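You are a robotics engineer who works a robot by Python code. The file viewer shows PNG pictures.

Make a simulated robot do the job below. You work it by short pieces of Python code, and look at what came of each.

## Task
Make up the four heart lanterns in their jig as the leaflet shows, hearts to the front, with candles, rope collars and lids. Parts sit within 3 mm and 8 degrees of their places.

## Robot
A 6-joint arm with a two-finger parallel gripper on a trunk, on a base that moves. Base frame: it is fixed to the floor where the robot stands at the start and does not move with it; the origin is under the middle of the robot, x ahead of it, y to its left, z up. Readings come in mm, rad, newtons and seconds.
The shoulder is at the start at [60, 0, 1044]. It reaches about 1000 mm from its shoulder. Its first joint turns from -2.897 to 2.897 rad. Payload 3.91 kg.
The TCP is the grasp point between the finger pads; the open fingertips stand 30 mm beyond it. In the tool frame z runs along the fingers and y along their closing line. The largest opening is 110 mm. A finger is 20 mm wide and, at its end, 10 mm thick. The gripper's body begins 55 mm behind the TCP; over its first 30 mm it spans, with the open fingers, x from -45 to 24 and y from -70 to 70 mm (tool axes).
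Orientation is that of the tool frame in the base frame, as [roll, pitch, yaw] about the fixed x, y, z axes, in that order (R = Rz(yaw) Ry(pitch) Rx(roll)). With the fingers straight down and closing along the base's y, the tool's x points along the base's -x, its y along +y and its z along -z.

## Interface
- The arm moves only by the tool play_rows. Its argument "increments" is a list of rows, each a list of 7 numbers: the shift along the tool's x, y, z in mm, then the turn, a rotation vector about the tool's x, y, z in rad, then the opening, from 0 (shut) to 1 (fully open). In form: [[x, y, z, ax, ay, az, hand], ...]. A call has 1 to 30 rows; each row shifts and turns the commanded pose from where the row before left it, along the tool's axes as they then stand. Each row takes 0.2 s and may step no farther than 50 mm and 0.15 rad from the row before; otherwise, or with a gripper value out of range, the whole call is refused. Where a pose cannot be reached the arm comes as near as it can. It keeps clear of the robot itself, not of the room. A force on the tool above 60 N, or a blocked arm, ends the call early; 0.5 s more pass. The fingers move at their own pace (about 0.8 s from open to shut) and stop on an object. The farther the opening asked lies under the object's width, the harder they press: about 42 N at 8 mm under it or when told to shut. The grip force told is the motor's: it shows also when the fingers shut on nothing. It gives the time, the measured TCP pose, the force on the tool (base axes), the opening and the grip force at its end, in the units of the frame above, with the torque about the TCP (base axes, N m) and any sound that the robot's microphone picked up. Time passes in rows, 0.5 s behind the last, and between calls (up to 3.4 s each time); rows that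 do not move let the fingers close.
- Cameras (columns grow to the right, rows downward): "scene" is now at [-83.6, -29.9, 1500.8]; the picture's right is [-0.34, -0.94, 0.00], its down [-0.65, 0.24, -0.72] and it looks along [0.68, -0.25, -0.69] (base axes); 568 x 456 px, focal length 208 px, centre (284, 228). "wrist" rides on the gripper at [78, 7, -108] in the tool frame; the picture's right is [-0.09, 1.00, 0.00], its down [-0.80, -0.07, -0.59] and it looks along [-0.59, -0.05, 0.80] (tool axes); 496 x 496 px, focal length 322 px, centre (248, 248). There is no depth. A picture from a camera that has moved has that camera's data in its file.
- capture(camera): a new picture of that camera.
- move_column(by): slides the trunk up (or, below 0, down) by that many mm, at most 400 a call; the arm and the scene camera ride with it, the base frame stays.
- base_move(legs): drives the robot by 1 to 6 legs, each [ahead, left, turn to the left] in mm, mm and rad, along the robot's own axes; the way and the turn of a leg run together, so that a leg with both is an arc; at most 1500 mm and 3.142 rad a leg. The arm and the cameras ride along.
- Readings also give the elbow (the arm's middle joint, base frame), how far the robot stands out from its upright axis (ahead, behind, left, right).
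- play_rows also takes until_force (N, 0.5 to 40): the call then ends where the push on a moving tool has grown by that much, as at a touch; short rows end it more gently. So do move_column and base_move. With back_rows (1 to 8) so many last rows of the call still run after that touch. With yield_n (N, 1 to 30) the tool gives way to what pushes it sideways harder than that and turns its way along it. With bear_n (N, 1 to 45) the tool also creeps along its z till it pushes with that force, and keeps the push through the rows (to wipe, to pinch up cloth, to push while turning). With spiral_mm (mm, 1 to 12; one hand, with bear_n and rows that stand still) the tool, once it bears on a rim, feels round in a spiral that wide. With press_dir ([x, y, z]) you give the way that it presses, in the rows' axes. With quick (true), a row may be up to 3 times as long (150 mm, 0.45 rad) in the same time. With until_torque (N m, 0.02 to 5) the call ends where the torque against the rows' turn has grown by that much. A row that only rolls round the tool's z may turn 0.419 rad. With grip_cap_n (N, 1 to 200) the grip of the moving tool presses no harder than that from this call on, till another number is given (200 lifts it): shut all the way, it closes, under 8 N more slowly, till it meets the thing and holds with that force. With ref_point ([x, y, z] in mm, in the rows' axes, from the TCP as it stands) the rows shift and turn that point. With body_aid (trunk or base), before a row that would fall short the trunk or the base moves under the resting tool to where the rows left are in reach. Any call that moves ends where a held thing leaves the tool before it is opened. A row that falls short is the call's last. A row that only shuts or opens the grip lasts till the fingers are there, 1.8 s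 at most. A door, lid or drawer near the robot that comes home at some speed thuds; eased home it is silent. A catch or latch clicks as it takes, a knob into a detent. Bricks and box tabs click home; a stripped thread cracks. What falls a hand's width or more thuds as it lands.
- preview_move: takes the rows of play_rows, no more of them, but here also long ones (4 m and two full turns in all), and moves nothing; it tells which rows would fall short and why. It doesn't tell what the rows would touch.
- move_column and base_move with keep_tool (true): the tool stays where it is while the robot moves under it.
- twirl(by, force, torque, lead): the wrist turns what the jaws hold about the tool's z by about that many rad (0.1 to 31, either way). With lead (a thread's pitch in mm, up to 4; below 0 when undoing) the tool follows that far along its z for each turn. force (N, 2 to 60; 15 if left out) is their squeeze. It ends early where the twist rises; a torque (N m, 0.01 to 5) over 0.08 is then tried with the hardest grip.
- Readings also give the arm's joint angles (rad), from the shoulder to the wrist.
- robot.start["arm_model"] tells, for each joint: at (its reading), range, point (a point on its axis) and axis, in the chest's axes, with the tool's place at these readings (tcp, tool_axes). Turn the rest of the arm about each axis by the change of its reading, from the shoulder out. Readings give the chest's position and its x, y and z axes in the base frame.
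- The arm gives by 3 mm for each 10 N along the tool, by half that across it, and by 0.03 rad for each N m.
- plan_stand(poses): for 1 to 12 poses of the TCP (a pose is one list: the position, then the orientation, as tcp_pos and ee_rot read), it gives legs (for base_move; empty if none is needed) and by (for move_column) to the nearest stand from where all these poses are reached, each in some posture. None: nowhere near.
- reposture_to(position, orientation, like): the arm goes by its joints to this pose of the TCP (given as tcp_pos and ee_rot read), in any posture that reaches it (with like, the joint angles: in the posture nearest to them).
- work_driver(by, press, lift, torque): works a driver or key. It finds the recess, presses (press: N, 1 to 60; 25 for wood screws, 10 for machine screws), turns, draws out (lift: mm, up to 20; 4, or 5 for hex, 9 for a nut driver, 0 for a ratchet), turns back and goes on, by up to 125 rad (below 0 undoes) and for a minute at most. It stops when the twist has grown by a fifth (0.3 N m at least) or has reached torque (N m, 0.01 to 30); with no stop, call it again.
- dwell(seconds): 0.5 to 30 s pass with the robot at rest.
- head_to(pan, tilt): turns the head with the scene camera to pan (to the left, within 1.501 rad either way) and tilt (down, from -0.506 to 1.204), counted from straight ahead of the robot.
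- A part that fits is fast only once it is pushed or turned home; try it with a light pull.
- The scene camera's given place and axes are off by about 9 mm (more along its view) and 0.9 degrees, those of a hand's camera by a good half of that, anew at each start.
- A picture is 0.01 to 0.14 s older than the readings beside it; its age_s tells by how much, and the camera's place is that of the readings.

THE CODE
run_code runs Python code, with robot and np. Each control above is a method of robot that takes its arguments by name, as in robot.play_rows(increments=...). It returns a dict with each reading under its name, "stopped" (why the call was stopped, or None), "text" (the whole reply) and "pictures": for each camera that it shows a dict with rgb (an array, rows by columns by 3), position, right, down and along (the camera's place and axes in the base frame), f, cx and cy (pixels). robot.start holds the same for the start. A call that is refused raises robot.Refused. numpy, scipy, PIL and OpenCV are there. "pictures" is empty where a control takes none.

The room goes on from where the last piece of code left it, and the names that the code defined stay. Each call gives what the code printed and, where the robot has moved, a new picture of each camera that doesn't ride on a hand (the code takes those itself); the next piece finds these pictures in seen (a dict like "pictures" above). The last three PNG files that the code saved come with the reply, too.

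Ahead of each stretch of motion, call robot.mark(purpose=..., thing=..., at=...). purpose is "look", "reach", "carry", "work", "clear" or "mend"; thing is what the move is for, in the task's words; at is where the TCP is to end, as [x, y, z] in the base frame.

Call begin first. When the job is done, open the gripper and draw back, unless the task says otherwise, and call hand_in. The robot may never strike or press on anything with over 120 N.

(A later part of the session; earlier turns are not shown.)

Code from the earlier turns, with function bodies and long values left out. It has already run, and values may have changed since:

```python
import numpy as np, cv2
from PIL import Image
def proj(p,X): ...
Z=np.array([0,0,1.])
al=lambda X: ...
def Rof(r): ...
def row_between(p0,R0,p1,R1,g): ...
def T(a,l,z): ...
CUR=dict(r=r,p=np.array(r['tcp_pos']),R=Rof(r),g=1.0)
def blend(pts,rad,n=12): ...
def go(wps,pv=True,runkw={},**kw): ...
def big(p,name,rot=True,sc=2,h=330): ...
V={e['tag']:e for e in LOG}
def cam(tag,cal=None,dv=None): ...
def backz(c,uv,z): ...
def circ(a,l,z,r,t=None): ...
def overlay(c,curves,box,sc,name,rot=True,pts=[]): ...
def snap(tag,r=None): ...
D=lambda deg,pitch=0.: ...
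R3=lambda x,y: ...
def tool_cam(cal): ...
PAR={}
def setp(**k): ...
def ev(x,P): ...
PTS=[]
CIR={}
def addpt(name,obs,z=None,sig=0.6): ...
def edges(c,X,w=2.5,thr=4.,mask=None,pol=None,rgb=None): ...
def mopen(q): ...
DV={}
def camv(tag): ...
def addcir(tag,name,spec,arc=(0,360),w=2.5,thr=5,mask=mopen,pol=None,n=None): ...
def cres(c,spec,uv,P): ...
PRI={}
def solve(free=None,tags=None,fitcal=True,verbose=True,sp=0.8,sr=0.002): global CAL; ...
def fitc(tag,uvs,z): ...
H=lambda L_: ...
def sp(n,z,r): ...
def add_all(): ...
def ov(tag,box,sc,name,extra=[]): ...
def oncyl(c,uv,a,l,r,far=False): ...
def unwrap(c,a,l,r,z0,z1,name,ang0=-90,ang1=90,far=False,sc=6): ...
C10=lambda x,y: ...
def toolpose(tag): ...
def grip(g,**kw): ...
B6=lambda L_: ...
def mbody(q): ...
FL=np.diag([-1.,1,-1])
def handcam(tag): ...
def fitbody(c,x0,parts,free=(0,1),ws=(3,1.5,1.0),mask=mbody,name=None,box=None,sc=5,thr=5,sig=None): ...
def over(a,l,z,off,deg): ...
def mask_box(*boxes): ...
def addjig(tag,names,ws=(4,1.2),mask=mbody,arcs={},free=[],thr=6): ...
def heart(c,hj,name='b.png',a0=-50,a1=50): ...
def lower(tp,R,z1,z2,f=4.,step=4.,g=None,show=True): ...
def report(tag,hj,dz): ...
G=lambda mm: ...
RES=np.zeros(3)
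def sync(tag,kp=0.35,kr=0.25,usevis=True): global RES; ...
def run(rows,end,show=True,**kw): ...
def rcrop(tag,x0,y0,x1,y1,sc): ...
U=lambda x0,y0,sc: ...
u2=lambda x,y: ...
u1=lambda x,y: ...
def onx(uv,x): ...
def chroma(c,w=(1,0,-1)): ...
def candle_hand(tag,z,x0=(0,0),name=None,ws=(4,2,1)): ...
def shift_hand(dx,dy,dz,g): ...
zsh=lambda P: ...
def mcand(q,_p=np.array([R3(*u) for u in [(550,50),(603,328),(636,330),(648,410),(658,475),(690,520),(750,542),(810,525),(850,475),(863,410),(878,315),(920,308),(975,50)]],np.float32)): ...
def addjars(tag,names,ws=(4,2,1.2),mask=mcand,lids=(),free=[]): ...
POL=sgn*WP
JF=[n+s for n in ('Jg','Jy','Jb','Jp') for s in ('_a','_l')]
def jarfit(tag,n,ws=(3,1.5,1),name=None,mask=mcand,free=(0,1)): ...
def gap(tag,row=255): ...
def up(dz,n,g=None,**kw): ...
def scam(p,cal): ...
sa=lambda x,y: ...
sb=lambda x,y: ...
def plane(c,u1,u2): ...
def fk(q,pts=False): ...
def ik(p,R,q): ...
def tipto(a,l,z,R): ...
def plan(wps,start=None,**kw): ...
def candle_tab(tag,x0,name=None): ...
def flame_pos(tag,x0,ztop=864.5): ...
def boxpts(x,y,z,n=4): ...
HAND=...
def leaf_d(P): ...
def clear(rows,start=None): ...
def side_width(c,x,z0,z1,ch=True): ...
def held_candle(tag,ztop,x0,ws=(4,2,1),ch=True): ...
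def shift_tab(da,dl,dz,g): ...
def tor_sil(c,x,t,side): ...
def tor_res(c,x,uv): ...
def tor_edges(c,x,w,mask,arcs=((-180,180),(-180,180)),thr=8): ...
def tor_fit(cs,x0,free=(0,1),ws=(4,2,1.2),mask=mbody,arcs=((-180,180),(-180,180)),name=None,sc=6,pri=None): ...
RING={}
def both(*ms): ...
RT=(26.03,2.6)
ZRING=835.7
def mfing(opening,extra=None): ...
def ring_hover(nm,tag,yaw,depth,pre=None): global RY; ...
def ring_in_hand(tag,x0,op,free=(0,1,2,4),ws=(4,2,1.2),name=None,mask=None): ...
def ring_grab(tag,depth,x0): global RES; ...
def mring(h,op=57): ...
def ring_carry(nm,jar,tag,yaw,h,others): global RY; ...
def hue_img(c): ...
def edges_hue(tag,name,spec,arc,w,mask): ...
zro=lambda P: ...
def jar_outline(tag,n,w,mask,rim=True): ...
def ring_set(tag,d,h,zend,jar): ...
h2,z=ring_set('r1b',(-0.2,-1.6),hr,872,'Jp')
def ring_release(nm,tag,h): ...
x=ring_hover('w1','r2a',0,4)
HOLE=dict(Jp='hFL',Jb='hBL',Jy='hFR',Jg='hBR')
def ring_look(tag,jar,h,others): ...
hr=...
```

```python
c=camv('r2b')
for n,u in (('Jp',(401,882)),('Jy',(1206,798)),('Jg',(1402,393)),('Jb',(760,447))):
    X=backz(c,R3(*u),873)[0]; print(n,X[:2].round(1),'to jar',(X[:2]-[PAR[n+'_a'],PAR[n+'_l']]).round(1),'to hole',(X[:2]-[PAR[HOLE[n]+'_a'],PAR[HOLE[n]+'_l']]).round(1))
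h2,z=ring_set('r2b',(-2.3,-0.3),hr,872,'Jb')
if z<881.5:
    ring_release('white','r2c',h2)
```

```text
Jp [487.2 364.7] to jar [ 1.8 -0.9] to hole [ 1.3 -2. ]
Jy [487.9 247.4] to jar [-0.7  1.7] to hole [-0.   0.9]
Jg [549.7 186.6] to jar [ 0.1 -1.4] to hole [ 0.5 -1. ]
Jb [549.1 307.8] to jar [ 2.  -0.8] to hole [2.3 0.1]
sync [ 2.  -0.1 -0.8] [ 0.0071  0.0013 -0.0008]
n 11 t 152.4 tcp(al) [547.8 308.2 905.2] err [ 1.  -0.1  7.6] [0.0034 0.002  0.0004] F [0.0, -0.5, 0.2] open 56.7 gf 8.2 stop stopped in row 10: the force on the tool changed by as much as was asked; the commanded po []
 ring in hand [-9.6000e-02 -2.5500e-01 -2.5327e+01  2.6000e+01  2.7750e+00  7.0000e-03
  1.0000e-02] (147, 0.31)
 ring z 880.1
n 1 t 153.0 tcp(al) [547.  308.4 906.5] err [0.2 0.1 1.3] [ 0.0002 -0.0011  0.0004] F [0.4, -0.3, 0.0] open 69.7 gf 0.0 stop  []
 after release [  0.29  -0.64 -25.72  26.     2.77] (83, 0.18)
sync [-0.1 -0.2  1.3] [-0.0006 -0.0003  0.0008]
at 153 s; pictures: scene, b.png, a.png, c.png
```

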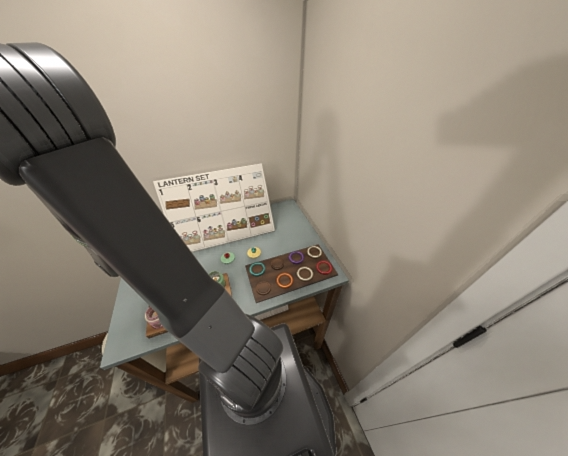

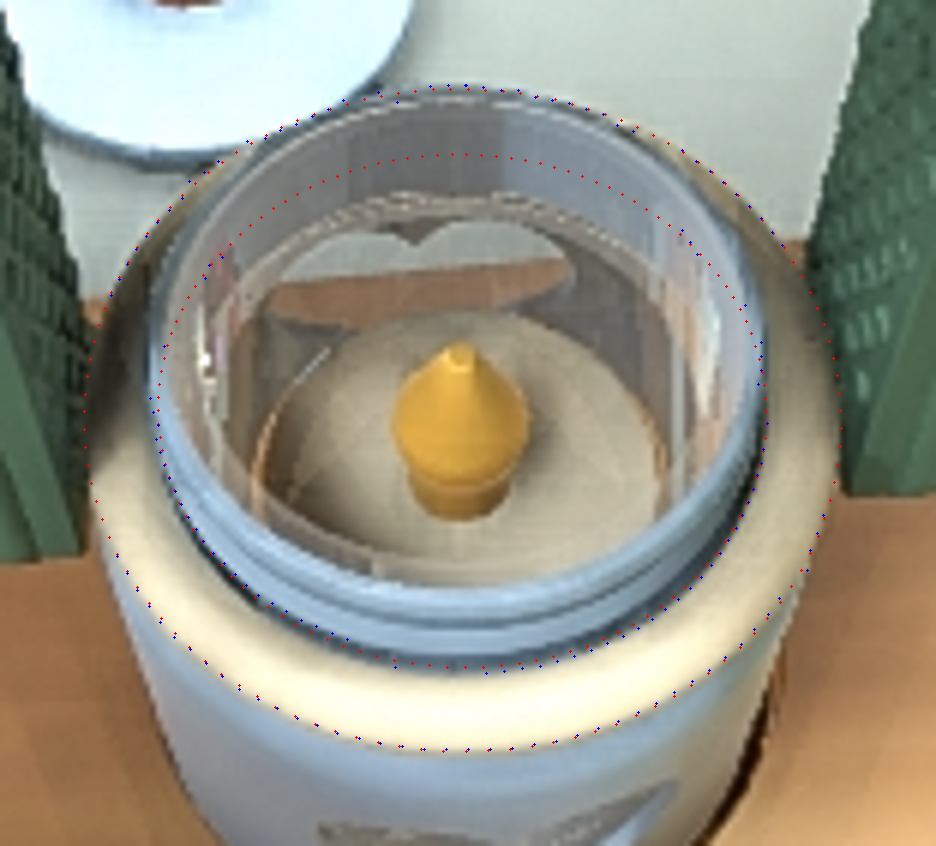

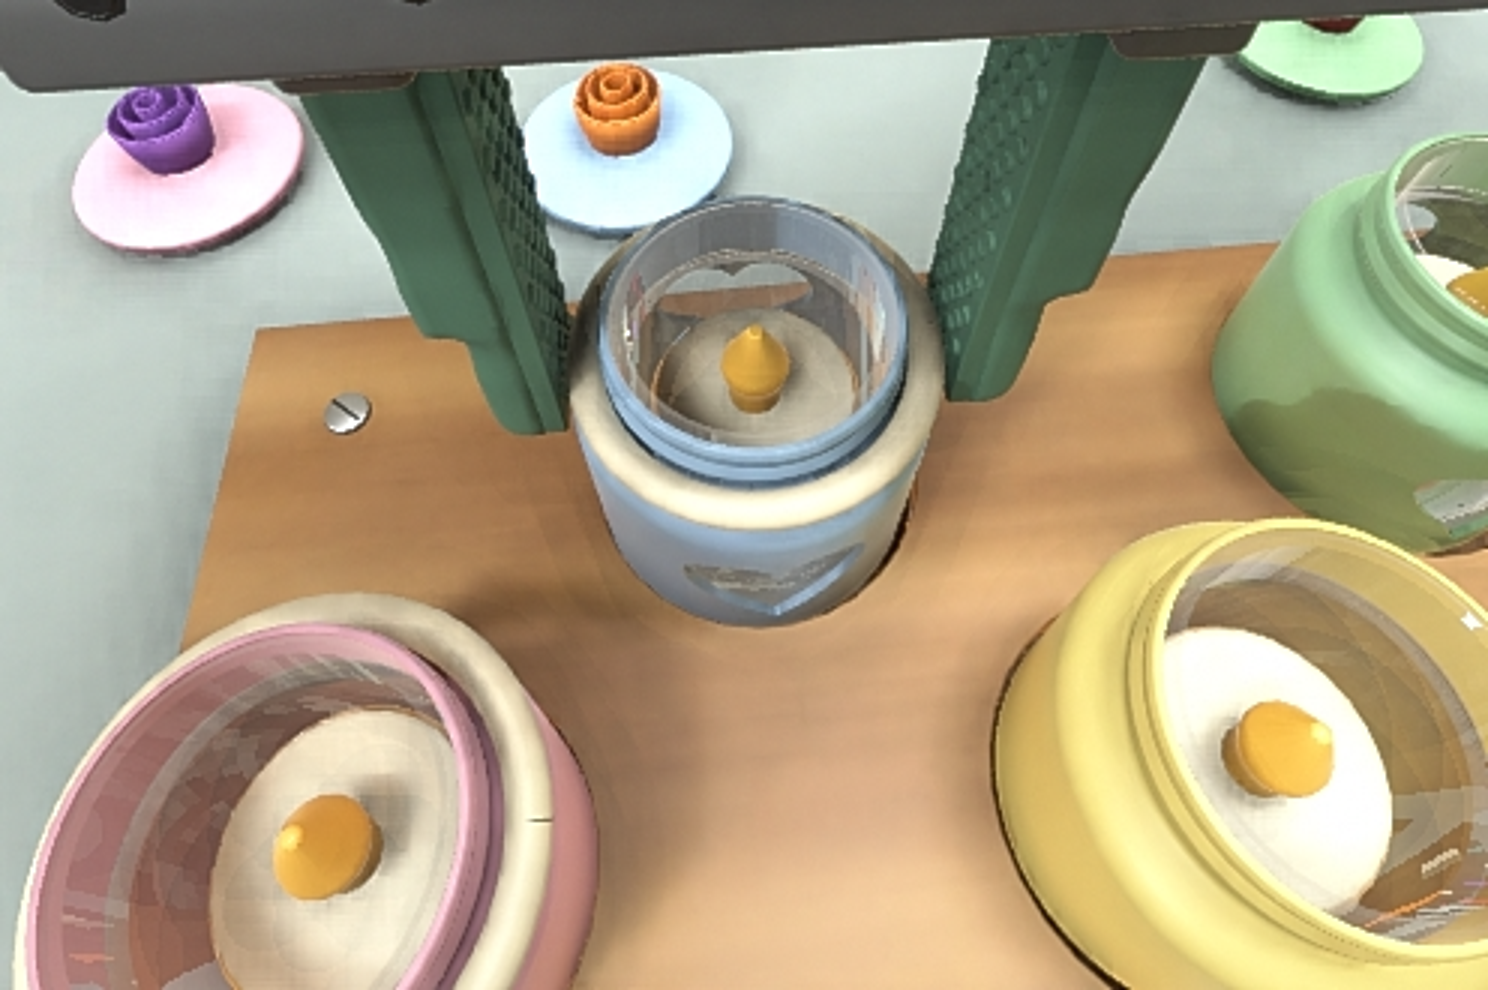

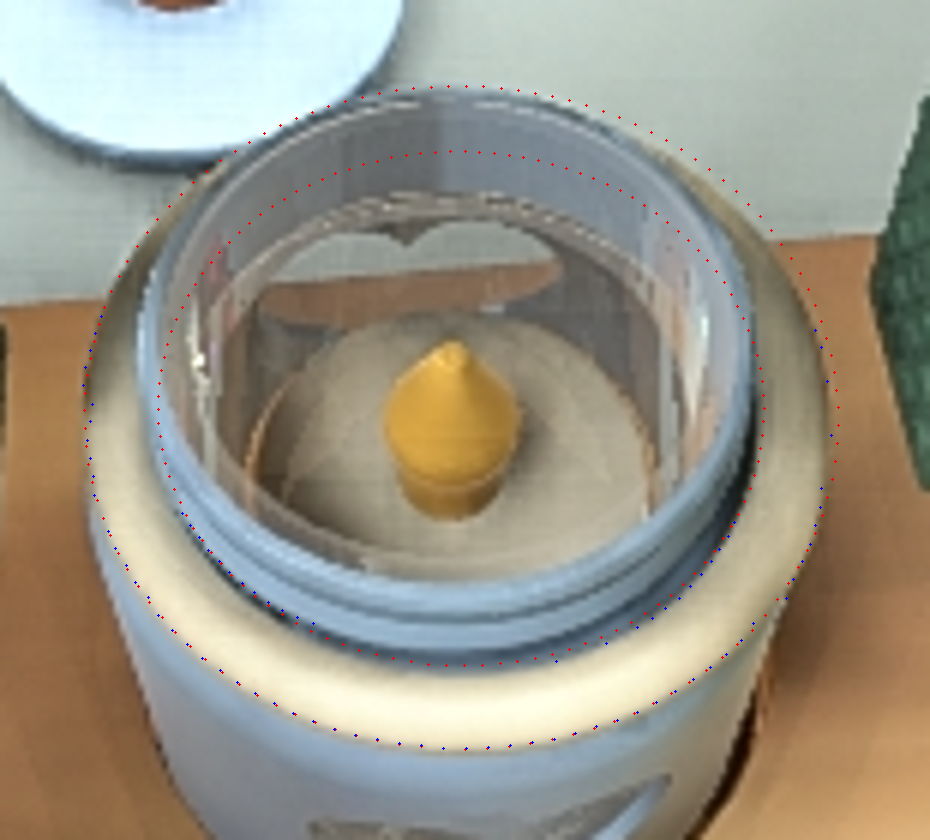

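```python
def corner_lines(tag,mask,w=2.0):
    pass
# jig outline as four corner points + straight edges, as long shallow arcs are not at hand: use edge points against lines
LINES={}
def addline(tag,name,P0,P1,t0,t1,w,mask):
    c=camv(tag); a_=np.array([ev(k,PAR) for k in P0]); b_=np.array([ev(k,PAR) for k in P1]); X=a_+np.linspace(t0,t1,60)[:,None]*(b_-a_)
    uv=edges(c,X,w,8,mask)
    if len(uv)>5: LINES[(tag,name)]=(P0,P1,uv)
for n,xy in (('Cp',(487.0,364.9)),('Cy',(488,247)),('Cg',(549.6,186.8)),('Cb',(549,307.9))): PAR[n+'_a'],PAR[n+'_l']=xy
setp(zf=873.0,rf=5.35)
def addflame(tag,n,w,arcs=((50,130),(-130,-50))):
    for i,arc in enumerate(arcs): addcir(tag,n+'f%d'%i,sp(n,'zf','rf'),arc=arc,w=w,thr=10,mask=None,n=14)
m70=mfing(70); m57=mfing(57)
VIEWS={'r1c':dict(jars=['Jp','Jy'],fl=[('Cp',None)],holes=['hFL']),
       'r2b':dict(jars=['Jp','Jy','Jg'],fl=[('Cp',1),('Cy',1),('Cb',None),('Cg',0)],holes=['hBL']),
       'r2c':dict(jars=['Jp','Jy','Jb','Jg'],fl=[('Cp',1),('Cy',1),('Cb',None)],holes=['hBL']),
       'c4g':dict(jars=['Jy','Jg'],fl=[('Cg',None)],holes=['hBR'])}
for k in [k for k in CIR if k[0] in VIEWS]: del CIR[k]
def pick(tag,guess,rad=9):
    "centre of the screw head near its predicted place"
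    c=camv(tag); q=proj(c,guess); return q
PTS+= [('r2b',('scBL_a','scBL_l','scBL_z'),np.array(R3(395,480)),0.6),('r2b',('jBL_a','jBL_l','zj'),np.array(R3(310,401)),0.5)]
Image.fromarray(np.hstack([rcrop('r2c',180,270,420,480,6),rcrop('r1c',500,60,740,270,6)])).save('a.png')
```

```text
at 153 s; pictures: a.png
```

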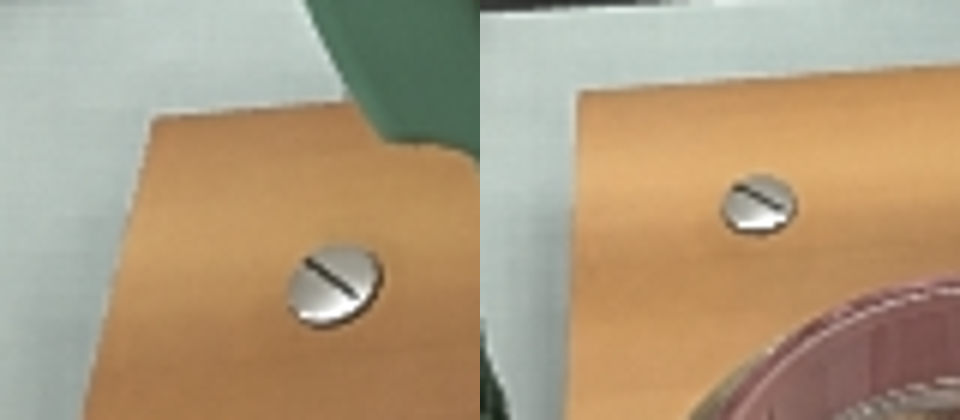

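```python
ua=U(180,270,6); ub2=U(500,60,6)
PTS+=[('r2c',('scBL_a','scBL_l','scBL_z'),np.array(ua(335,284)),0.5),('r2c',('jBL_a','jBL_l','zj'),np.array(ua(153,118)),0.4),
      ('r1c',('scBL_a','scBL_l','scBL_z'),np.array(ub2(279,203)),0.5),('r1c',('jBL_a','jBL_l','zj'),np.array(ub2(99,92)),0.4)]
for k in JF: PRI[k]=(PAR[k],1.0)
CF=[n+s for n in ('Cp','Cy','Cg','Cb') for s in ('_a','_l')]
def build(w):
    for tag,d_ in VIEWS.items():
        m=mring(hr) if tag=='r2b' else (mcand if tag=='c4g' else m70)
        for n in d_['jars']:
            steep=(tag in ('r2b','r2c') and n in ('Jp','Jy'))
            addcir(tag,n+'in',sp(n,'zr2','ri'),arc=(-180,180) if steep else (-65,65),w=w,thr=6,mask=m,pol=POL)
        for n,mode in d_['fl']:
            if mode==1: addflame(tag,n,w,((60,180),(-180,-60)) if False else ((-100,-20),(20,100)))
            elif mode==0: addflame(tag,n,w,((70,110),(-110,-70)))
            else: addflame(tag,n,w,((60,105),(-105,-60)))
        for n in d_['holes']: addcir(tag,n,sp(n,'zj','rh'),arc=(-50,50),w=min(w,1.5),mask=m,thr=8)
for w in (3,2,1.3):
    build(w); solve(free=JF+CF+['zf','rf'],tags=list(VIEWS),fitcal=False,verbose=False)
solve(free=JF+CF+['zf','rf'],tags=list(VIEWS),fitcal=False,verbose=2)
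for k in 'pygb':
    X=np.array([PAR[f'C{k}_a'],PAR[f'C{k}_l']]); J=np.array([PAR[f'J{k}_a'],PAR[f'J{k}_l']]); Hh=np.array([PAR[HOLE['J'+k]+'_a'],PAR[HOLE['J'+k]+'_l']])
    print(k,'candle-jar',(X-J).round(1),'candle-hole',(X-Hh).round(1),'jar-hole',(J-Hh).round(1))
ov('r2c',(0,0,496,330),3,'a.png'); ov('r1c',(160,90,330,280),6,'b.png')
```

```text
CAL [-2.1573e+00  3.2540e-01  6.3021e+00 -6.3000e-03  6.3000e-03 -4.7000e-03] sd [1. 1. 1. 1. 1. 1.] cost 147.0
r1c [ 1.3  0.4 -0. ] [ 0.0004 -0.0003 -0.0004]; r2b [1.  0.3 0.1] [0.0001 0.0023 0.0006]; r2c [ 0.7  0.5 -0.3] [-0.0011 -0.      0.0002]; c4g [0.3 0.3 1.3] [-0.     -0.0017 -0.0014]; 
Jg_a=550.3±0.1, Jg_l=188.5±0.1, Jy_a=488.9±0.1, Jy_l=246.3±0.1, Jb_a=546.6±0.1, Jb_l=308.6±0.1, Jp_a=486.0±0.1, Jp_l=365.8±0.1, Cp_a=487.1±0.1, Cp_l=365.2±0.1, Cy_a=488.1±0.1, Cy_l=247.3±0.1, Cg_a=550.0±0.1, Cg_l=187.1±0.1, Cb_a=548.6±0.1, Cb_l=308.3±0.1, zf=872.6±0.1, rf=5.4±0.0
{('r2b', 'scBL_a'): [0.0, -0.09], ('r2b', 'jBL_a'): [-0.07, 0.02], ('r2c', 'scBL_a'): [-0.06, 0.3], ('r2c', 'jBL_a'): [-0.25, 0.22], ('r1c', 'scBL_a'): [-0.78, 0.46], ('r1c', 'jBL_a'): [0.09, 0.12], ('r1c', 'Jpin'): (64, 0.58), ('r1c', 'Jyin'): (26, 0.28), ('r1c', 'Cpf0'): (14, 0.18), ('r1c', 'Cpf1'): (14, 0.21), ('r1c', 'hFL'): (48, 0.66), ('r2b', 'Jpin'): (117, 0.23), ('r2b', 'Jyin'): (164, 0.15), ('r2b', 'Jgin'): (22, 0.21), ('r2b', 'Cpf0'): (12, 0.59), ('r2b', 'Cpf1'): (11, 0.37), ('r2b', 'Cyf0'): (13, 0.44), ('r2b', 'Cyf1'): (13, 0.4), ('r2b', 'Cbf0'): (14, 0.33), ('r2b', 'Cbf1'): (14, 0.13), ('r2b', 'Cgf0'): (14, 0.14), ('r2b', 'Cgf1'): (14, 0.09), ('r2b', 'hBL'): (50, 0.49), ('r2c', 'Jpin'): (139, 0.28), ('r2c', 'Jyin'): (129, 0.19), ('r2c', 'Jbin'): (66, 0.5), ('r2c', 'Jgin'): (23, 0.26), ('r2c', 'Cpf0'): (12, 0.29), ('r2c', 'Cpf1'): (13, 0.14), ('r2c',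 'Cyf0'): (14, 0.43), ('r2c', 'Cyf1'): (14, 0.54), ('r2c', 'Cbf0'): (14, 0.29), ('r2c', 'Cbf1'): (14, 0.15), ('r2c', 'hBL'): (59, 0.28), ('c4g', 'Jyin'): (67, 0.12), ('c4g', 'Jgin'): (9, 0.44), ('c4g', 'Cgf0'): (14, 0.16), ('c4g', 'Cgf1'): (14, 0.1), ('c4g', 'hBR'): (45, 0.13)}
p candle-jar [ 1.1 -0.6] candle-hole [ 1.3 -1.4] jar-hole [ 0.2 -0.9]
y candle-jar [-0.8  1. ] candle-hole [0.1 0.8] jar-hole [ 0.9 -0.2]
g candle-jar [-0.3 -1.4] candle-hole [ 0.8 -0.5] jar-hole [1.1 0.9]
b candle-jar [ 1.9 -0.3] candle-hole [1.7 0.6] jar-hole [-0.2  0.9]
at 153 s; pictures: a.png, b.png
```

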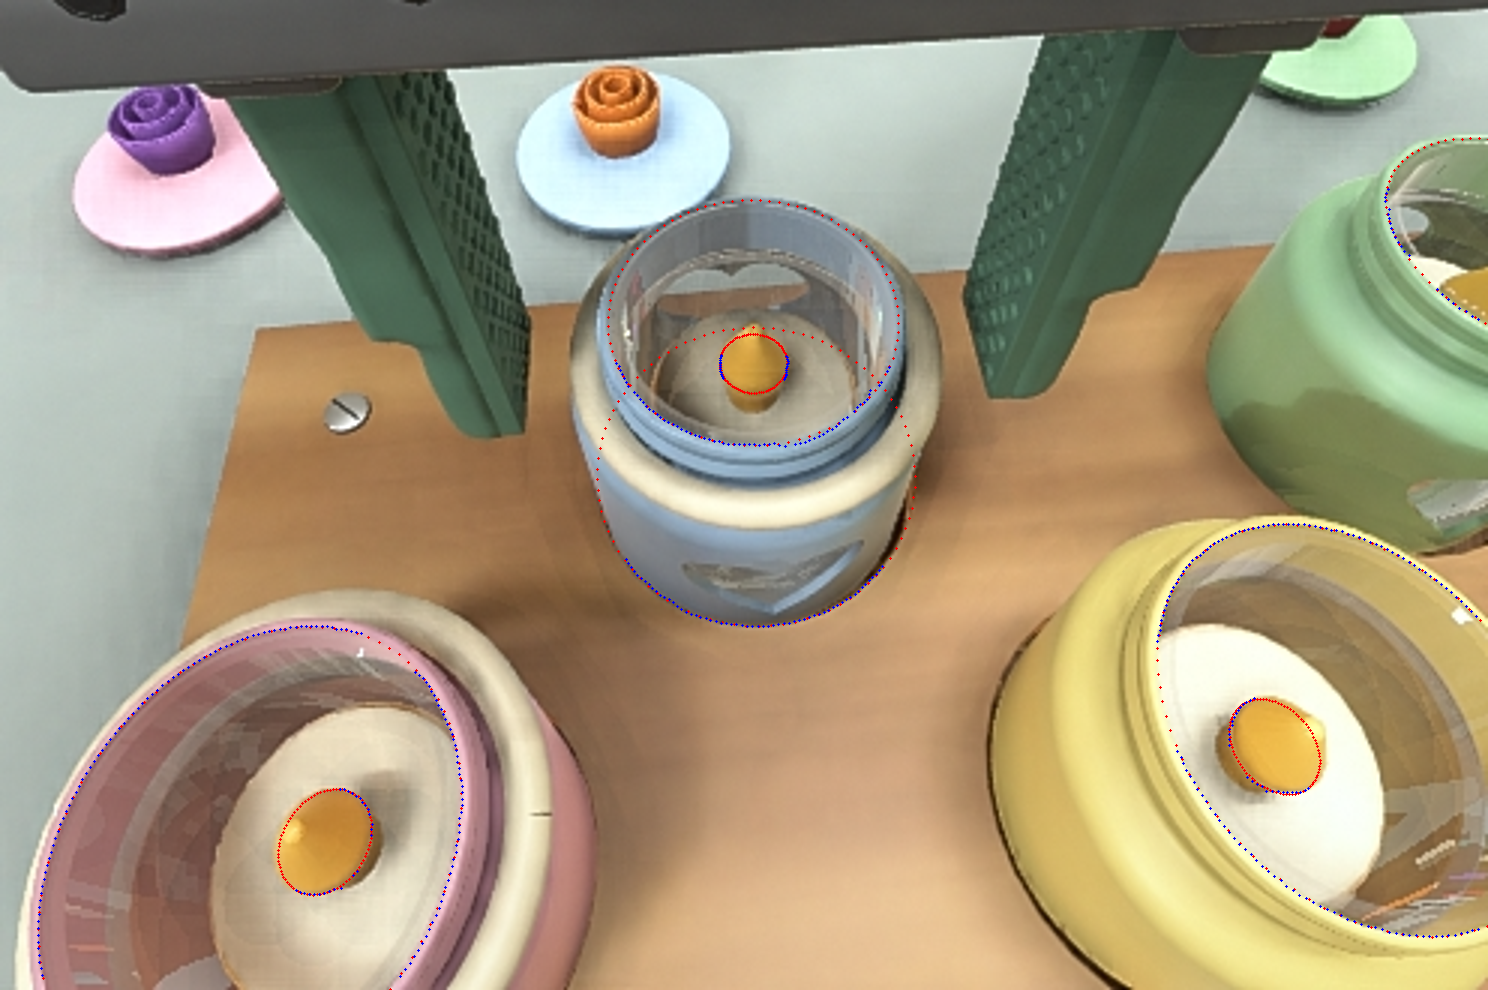

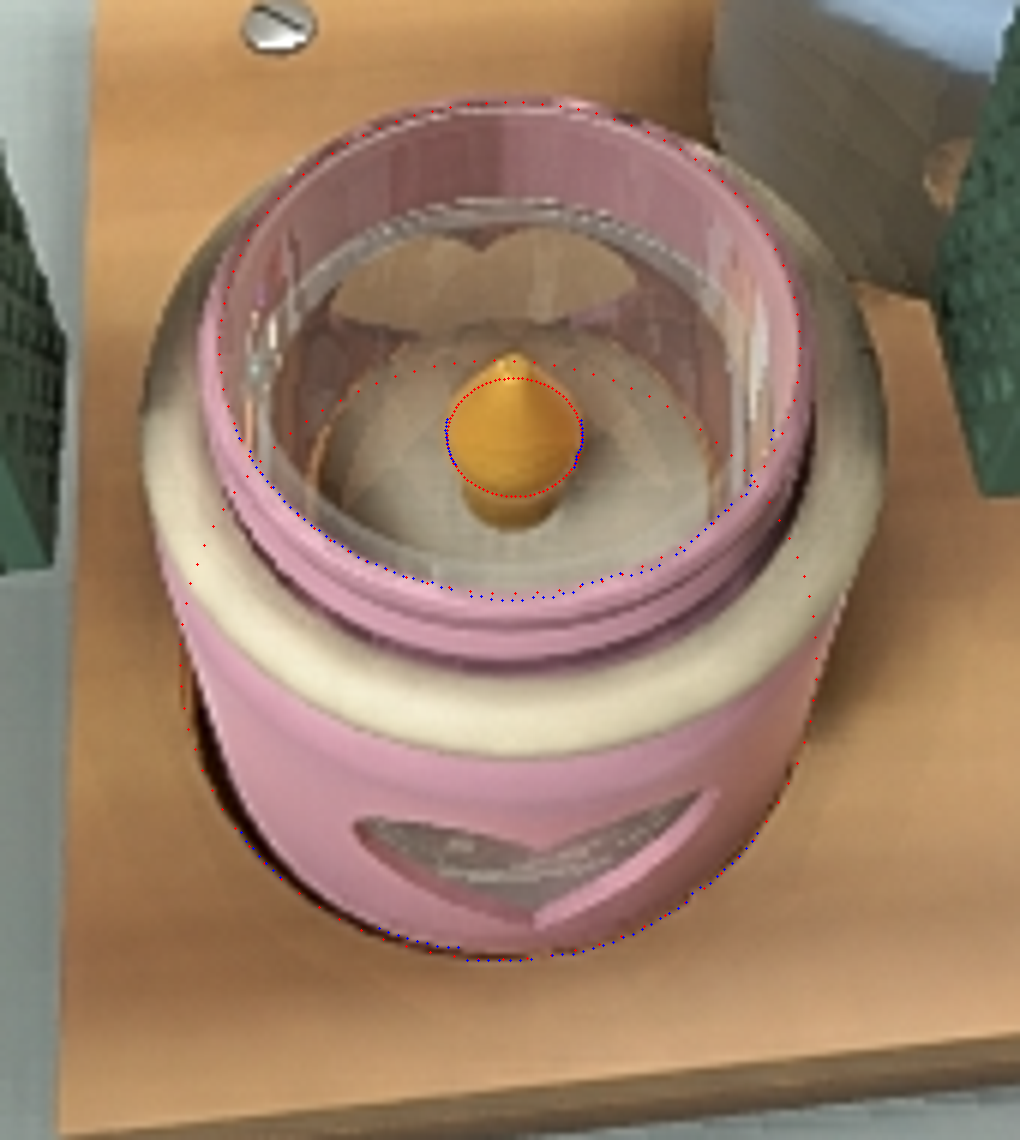

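```python
def jar_outline(tag,n,w,mask,rim=True):
    addcir(tag,n+'out',(n+'_a',n+'_l','zr2',22.1),arc=(125,235),w=min(w,2.0),mask=mask,thr=8)
    addcir(tag,n+'s1',(n+'_a',n+'_l',zsh,28.4),arc=(60,95),w=w,mask=mask); addcir(tag,n+'s2',(n+'_a',n+'_l',zsh,28.4),arc=(-95,-60),w=w,mask=mask)
def ring_look(tag,jar,h,others):
    h=ring_in_hand(tag,list(h[:5])+[0,0],57,free=(0,1,2,5,6),ws=(3,1.5,1.2),name='b.png')
    m=mring(h)
    for w in (4,2,1.3,1.0):
        for n in others: addcir(tag,n+'in',sp(n,'zr2','ri'),arc=(-100,100),w=w,thr=6,mask=m,pol=POL)
        if w<4: jar_outline(tag,jar,w,m)
        addcir(tag,'hole',sp(HOLE[jar],'zj','rh'),arc=(-50,50),w=min(w,3),mask=m,thr=8)
        solve(free=[],tags=[tag],fitcal=False,verbose=False)
    print(' DV',DV[tag].round(4)); old=(PAR[jar+'_a'],PAR[jar+'_l']); c=camv(tag)
    j2=fitbody(c,(*old,PAR['zr2']),[(0,22.1,(120,240)),(-18,28.4,(60,95)),(-18,28.4,(-95,-60))],free=(0,1),ws=(1.2,1.0),mask=m)
    tp_,R_=toolpose(tag); X=al(tp_+R_@FL@h[:3]); print(' ring',X,'jar',j2[0][:2].round(1),j2[1:],'was',np.round(old,1),'tilt',al(R_[:,2]*1000)[:2])
    ov(tag,(0,0,496,330),3,'a.png'); d=(j2[0][:2]+np.array(old))/2-X[:2]; print(' shift',d.round(2)); return h,d
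x=ring_hover('w4','r3a',0,4)
hr=ring_grab('r3a',4,x)
if CUR['g']==0: hr,d=ring_carry('white','Jy','r3b',0,hr,['Jp','Jb','Jg'])
```

```text
{'right': (77, 'body', [490.0, -125.0, 882.0]), 'back': (365, 'arm', [547.0, 308.0, 922.0]), 'leaflet': (201, 'fing', [547.0, 308.0, 922.0])} q [ 0.6   0.63  0.    1.97 -0.    0.54 -0.6 ]
n 14 t 156.3 tcp(al) [ 489.1 -126.2  882.5] err [-0.8 -0.8  0.8] [0.0018 0.0004 0.0004] F [-0.1, 0.3, 0.3] open 69.7 gf 0.0 stop  []
ring [ 491.5 -124.   835.7] (240, 0.3) z free [ 491.7 -124.   835.3] tool [ 489.8 -125.3  881.5]
 ring in hand [  1.896   1.109 -46.272  26.      2.769] (237, 0.12)
sync [-0.4 -0.3  0.3] [0.0023 0.0002 0.0005]
n 3 t 157.9 tcp(al) [ 492.  -124.3  861.8] err [0.6 0.2 0.1] [0.0018 0.0004 0.0004] F [0.6, 0.2, 0.6] open 69.7 gf 0.0 stop  []
 ring in hand [ -0.607   0.34  -25.688  26.      2.773] (238, 0.12)
n 1 t 159.5 tcp(al) [ 492.  -123.7  862. ] err [0.6 0.7 0.3] [0.0053 0.0013 0.0004] F [0.4, 0.2, -0.5] open 56.3 gf 8.0 stop  []
 ring in hand [ -0.466  -0.066 -24.942  26.      2.779] (212, 0.14)
sync [0.4 0.3 0.4] [0.0049 0.0015 0.0007]
{'right': (78, 'body', [492.0, -124.0, 906.0]), 'back': (396, 'arm', [492.0, -124.0, 878.0]), 'leaflet': (224, 'fing', [492.0, -124.0, 878.0])} q [-0.66  0.37  0.    2.16 -0.    0.61  0.66]
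n 13 t 163.2 tcp(al) [490.9 247.6 931.9] err [ 1.6  1.2 -1.7] [ 0.0002 -0.0011 -0.0006] F [-0.3, 0.2, -0.3] open 56.3 gf 8.5 stop  []
 ring in hand [-2.870e-01 -3.600e-02 -2.458e+01  2.600e+01  2.779e+00 -1.500e-02
  2.100e-02] (200, 0.32)
 DV [-1.069e-01  9.310e-02 -1.579e+00 -6.000e-04  4.200e-03  1.800e-03]
 ring [491.  248.  907.4] jar [488.7 246.3] (93, 0.24) was [488.9 246.3] tilt [-4.8 -1.5]
 shift [-2.22 -1.68]
at 163 s; pictures: scene, b.png, a.png
```

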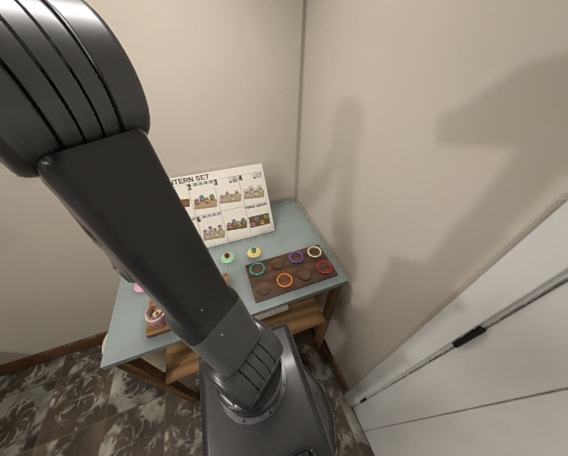

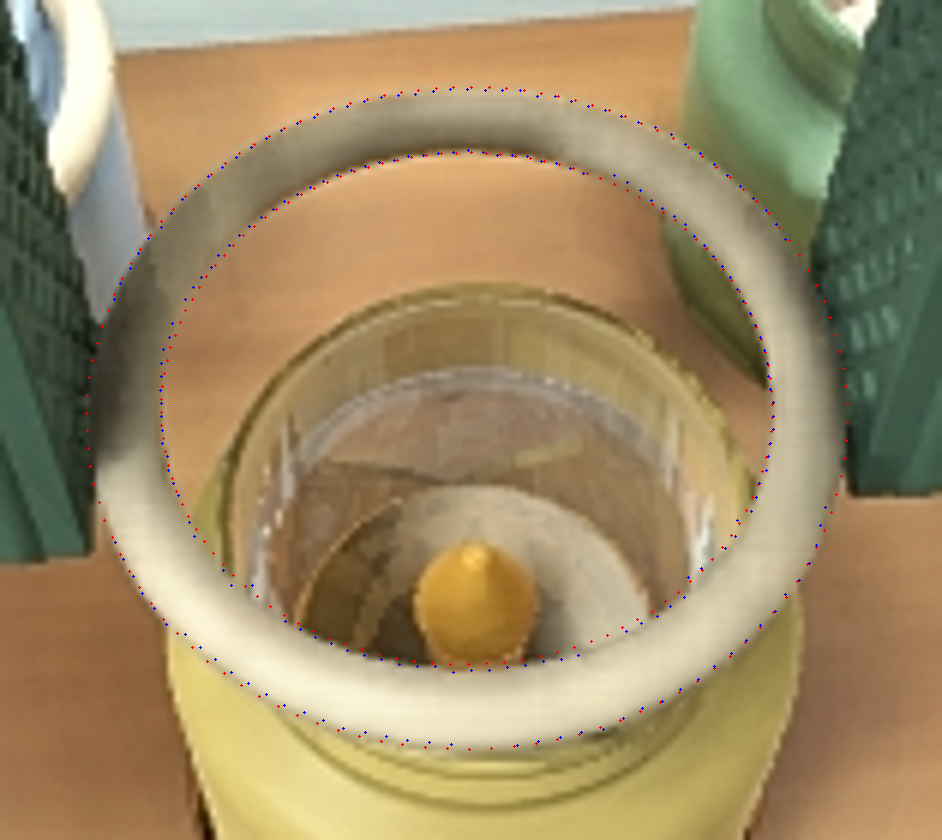

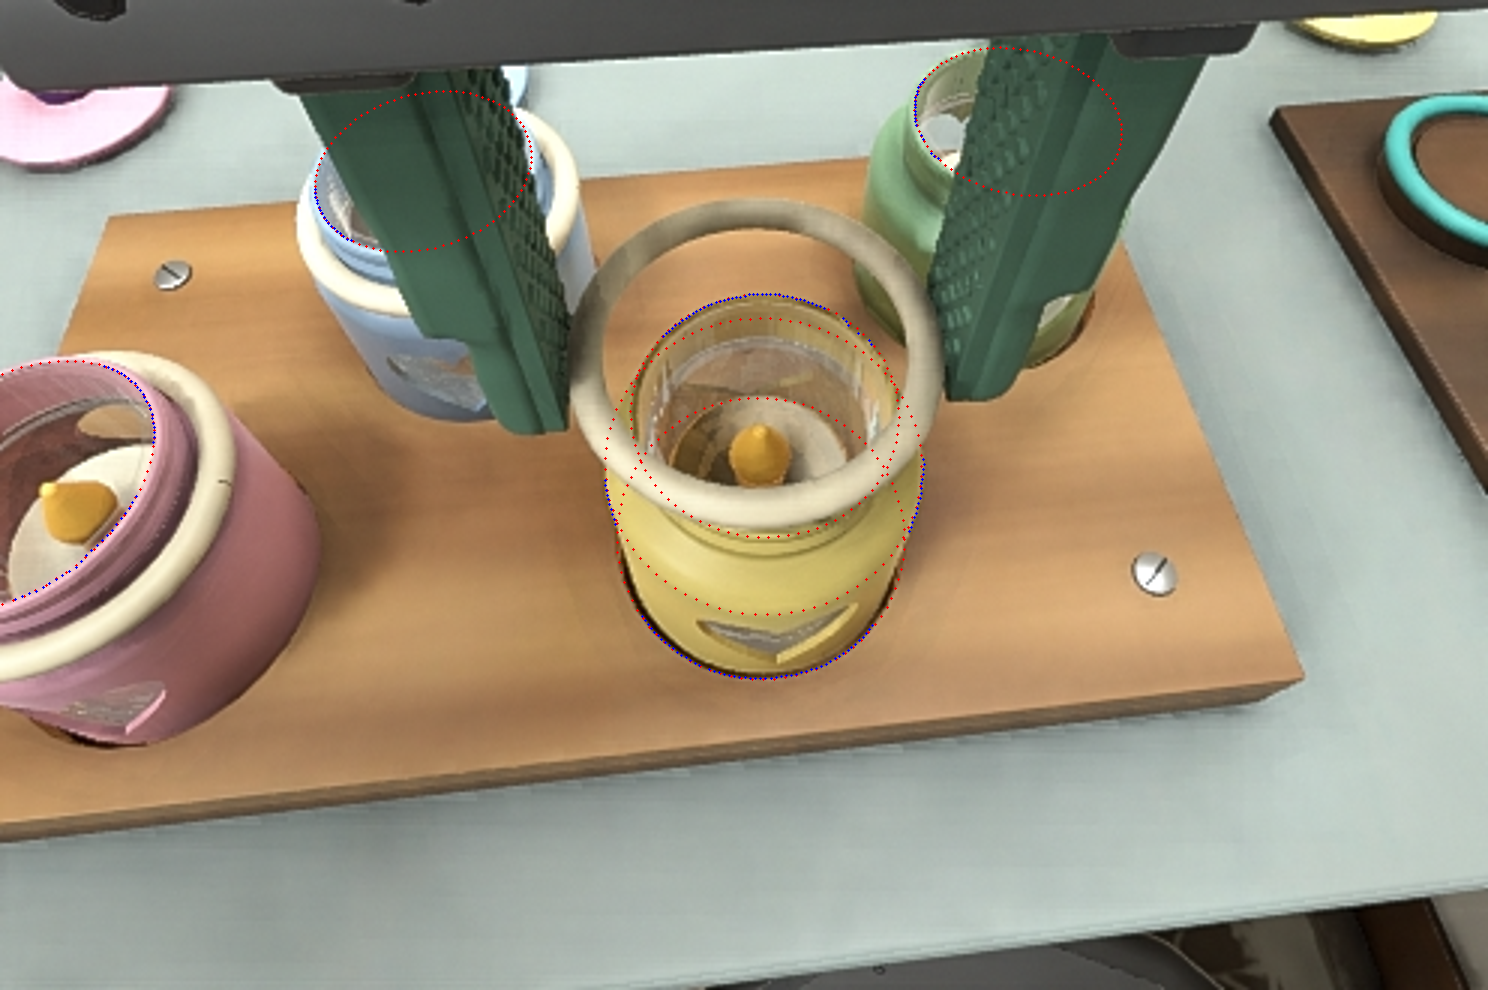

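```python
h2,z=ring_set('r3b',d,hr,872,'Jy')
if z<881.5:
    ring_release('white','r3c',h2)
```

```text
sync [ 2.   1.6 -1.7] [0.0001 0.005  0.0011]
n 11 t 165.8 tcp(al) [488.1 245.  904.6] err [-0.3 -0.8  8. ] [ 0.0002 -0.0011 -0.0006] F [0.4, -0.3, -1.0] open 56.7 gf 8.2 stop stopped in row 11: the force on the tool changed by as much as was asked; the commanded po []
 ring in hand [ 7.9000e-02 -3.1900e-01 -2.4048e+01  2.6000e+01  2.7790e+00  3.0000e-03
  2.2000e-02] (143, 0.22)
 ring z 881.0
n 1 t 166.6 tcp(al) [488.3 245.5 904.2] err [-0.1 -0.2 -0.4] [-0.0018 -0.0004 -0.0006] F [-0.4, 0.4, -0.5] open 69.7 gf 0.0 stop  []
 after release [  0.47  -0.09 -24.93  26.     2.77] (90, 0.19)
sync [ 0.  -0.4  0.1] [-0.0006  0.0006  0.0001]
at 167 s; pictures: scene, b.png, a.png, c.png
```

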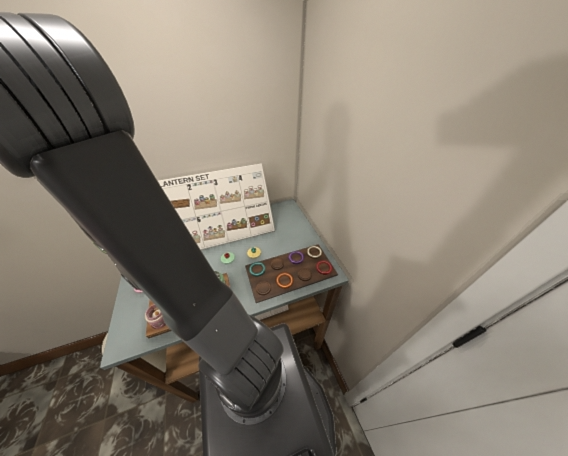

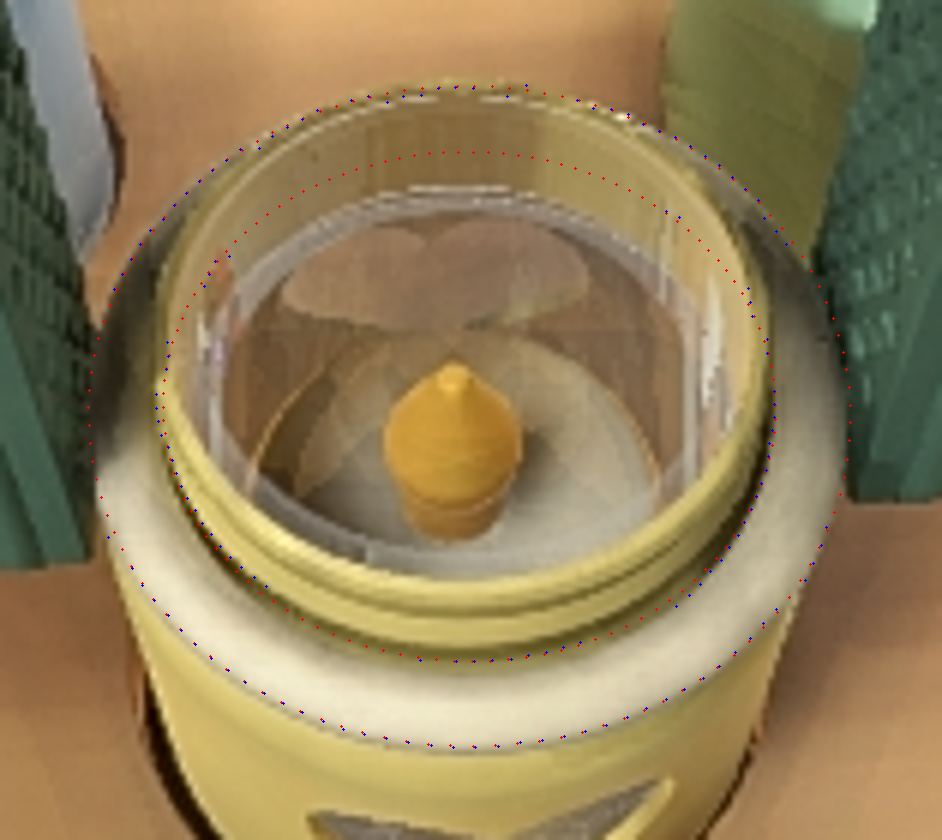

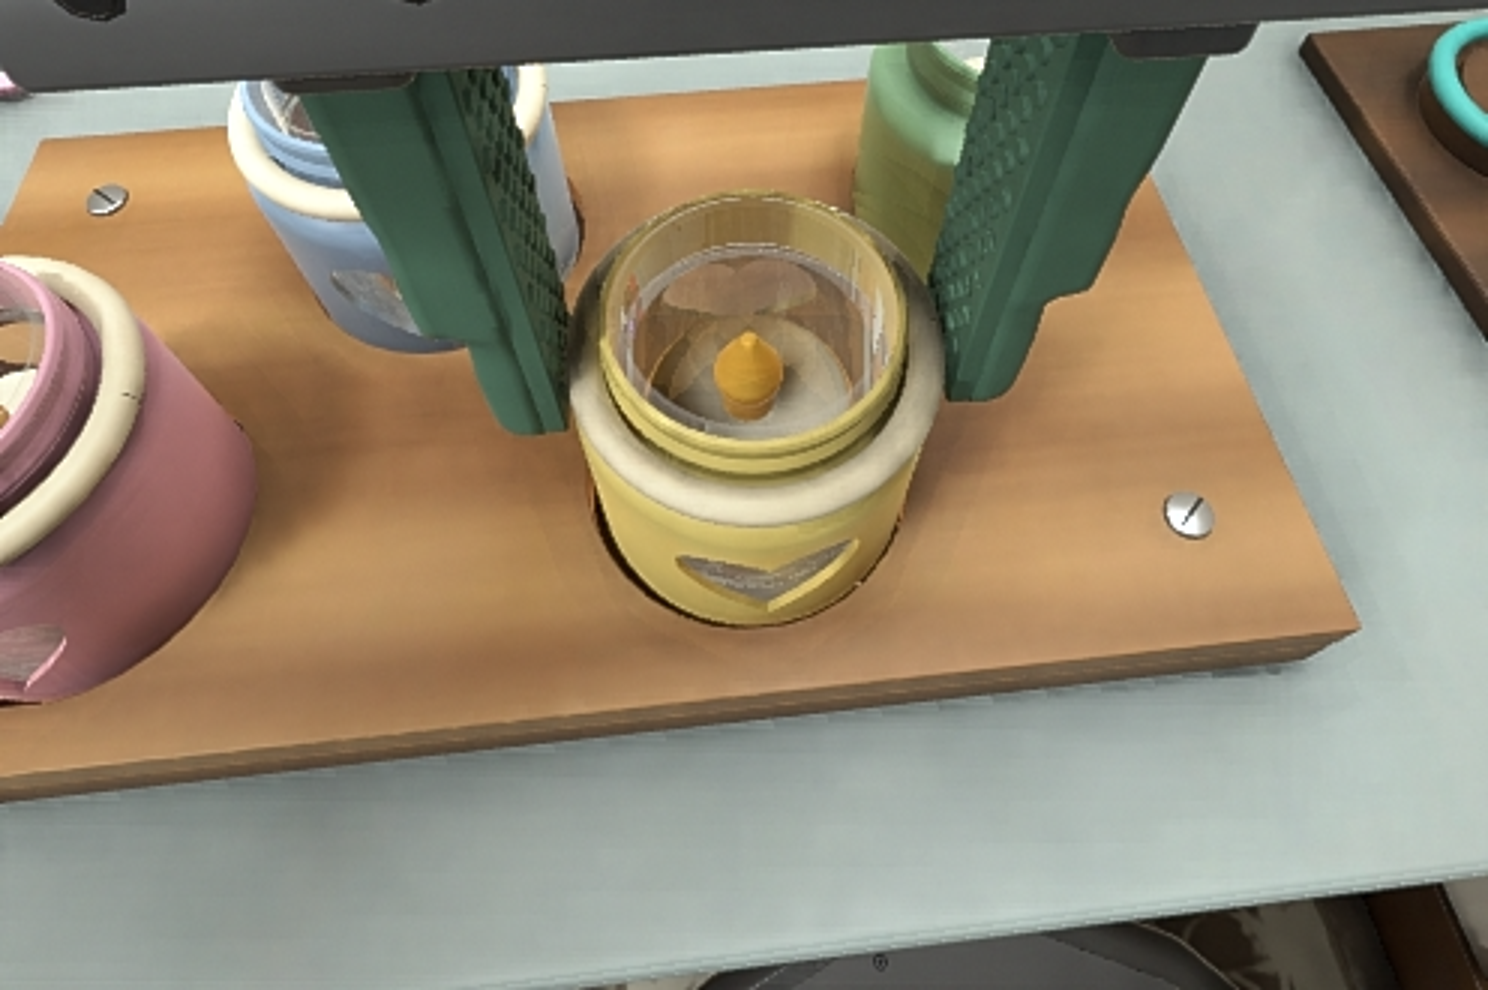

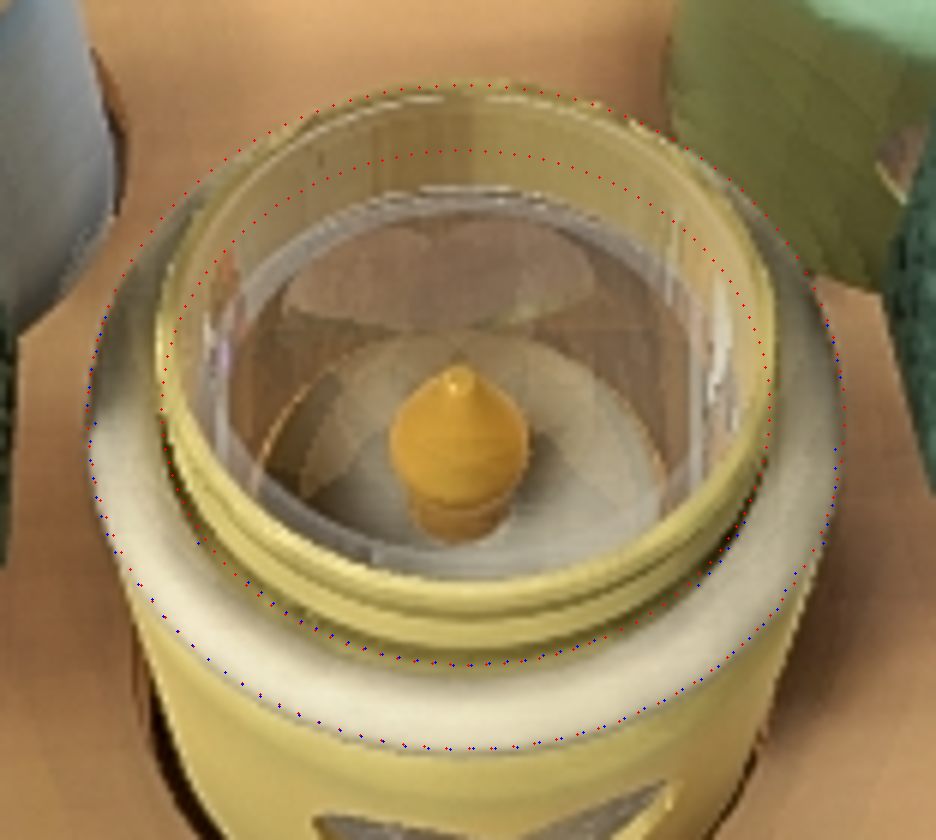

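```python
s=robot.capture(camera='scene')
s=s['pictures']['scene'] if 'pictures' in s else s
Image.fromarray(s['rgb']).resize((568*2,456*2),Image.LANCZOS).save('a.png')
```

```text
at 167 s; pictures: a.png
```

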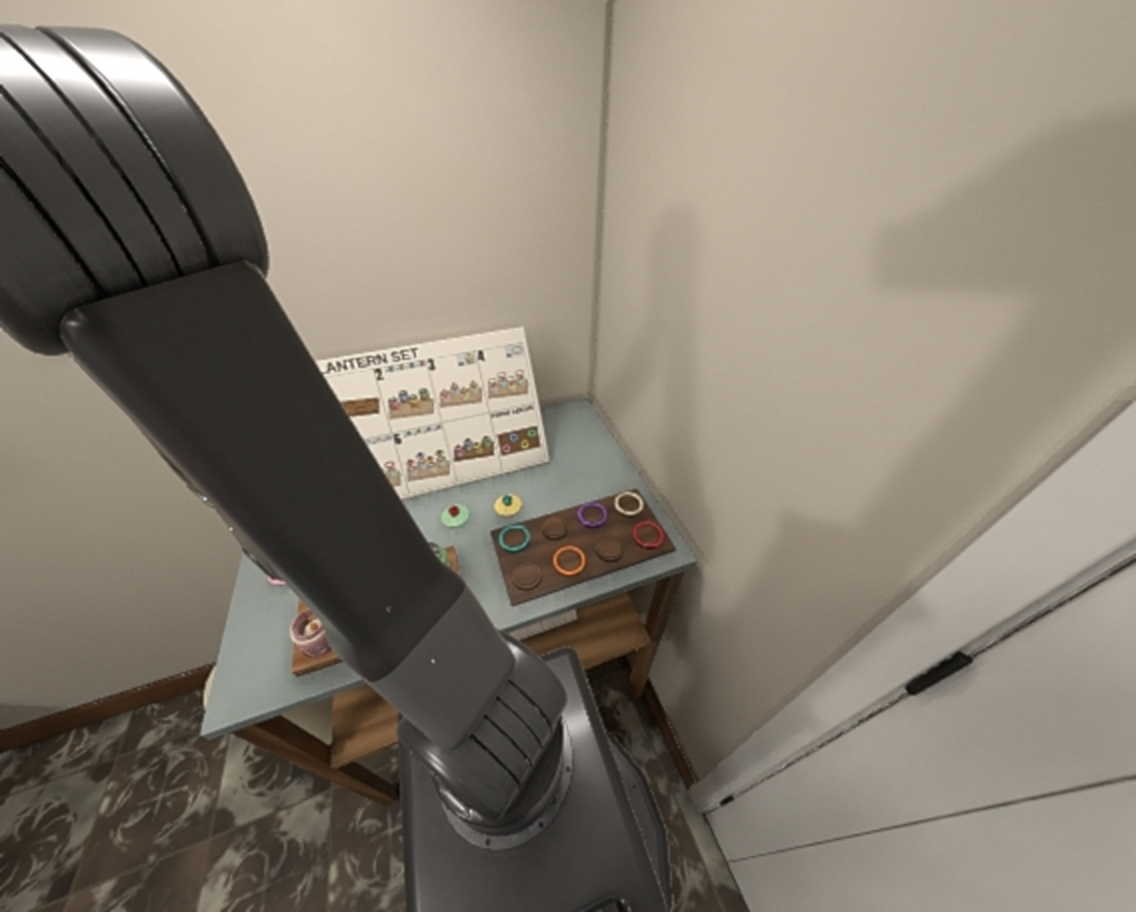

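```python
print(HAND.keys(), ZRING, RT)
x=ring_hover('w2','r4a',-85,4)
```

```text
dict_keys(['body', 'cam', 'neck', 'fing']) 835.7 (26.03, 2.6)
{'right': (19, 'body', [574.0, -202.0, 892.0]), 'back': (312, 'body', [574.0, -202.0, 892.0]), 'leaflet': (168, 'fing', [574.0, -202.0, 882.0])} q [ 0.63  0.77  0.    1.63 -0.    0.74  0.85]
n 16 t 170.3 tcp(al) [ 572.8 -200.7  881.1] err [-1.   0.9 -0.6] [ 0.0025 -0.0023 -0.0001] F [0.6, 0.0, 0.1] open 69.7 gf 0.0 stop  []
ring [ 572.1 -204.3  835.7] (240, 0.25) z free [ 572.  -204.6  835. ] tool [ 571.5 -202.6  880.3]
at 170 s; pictures: scene, b.png, a.png
```

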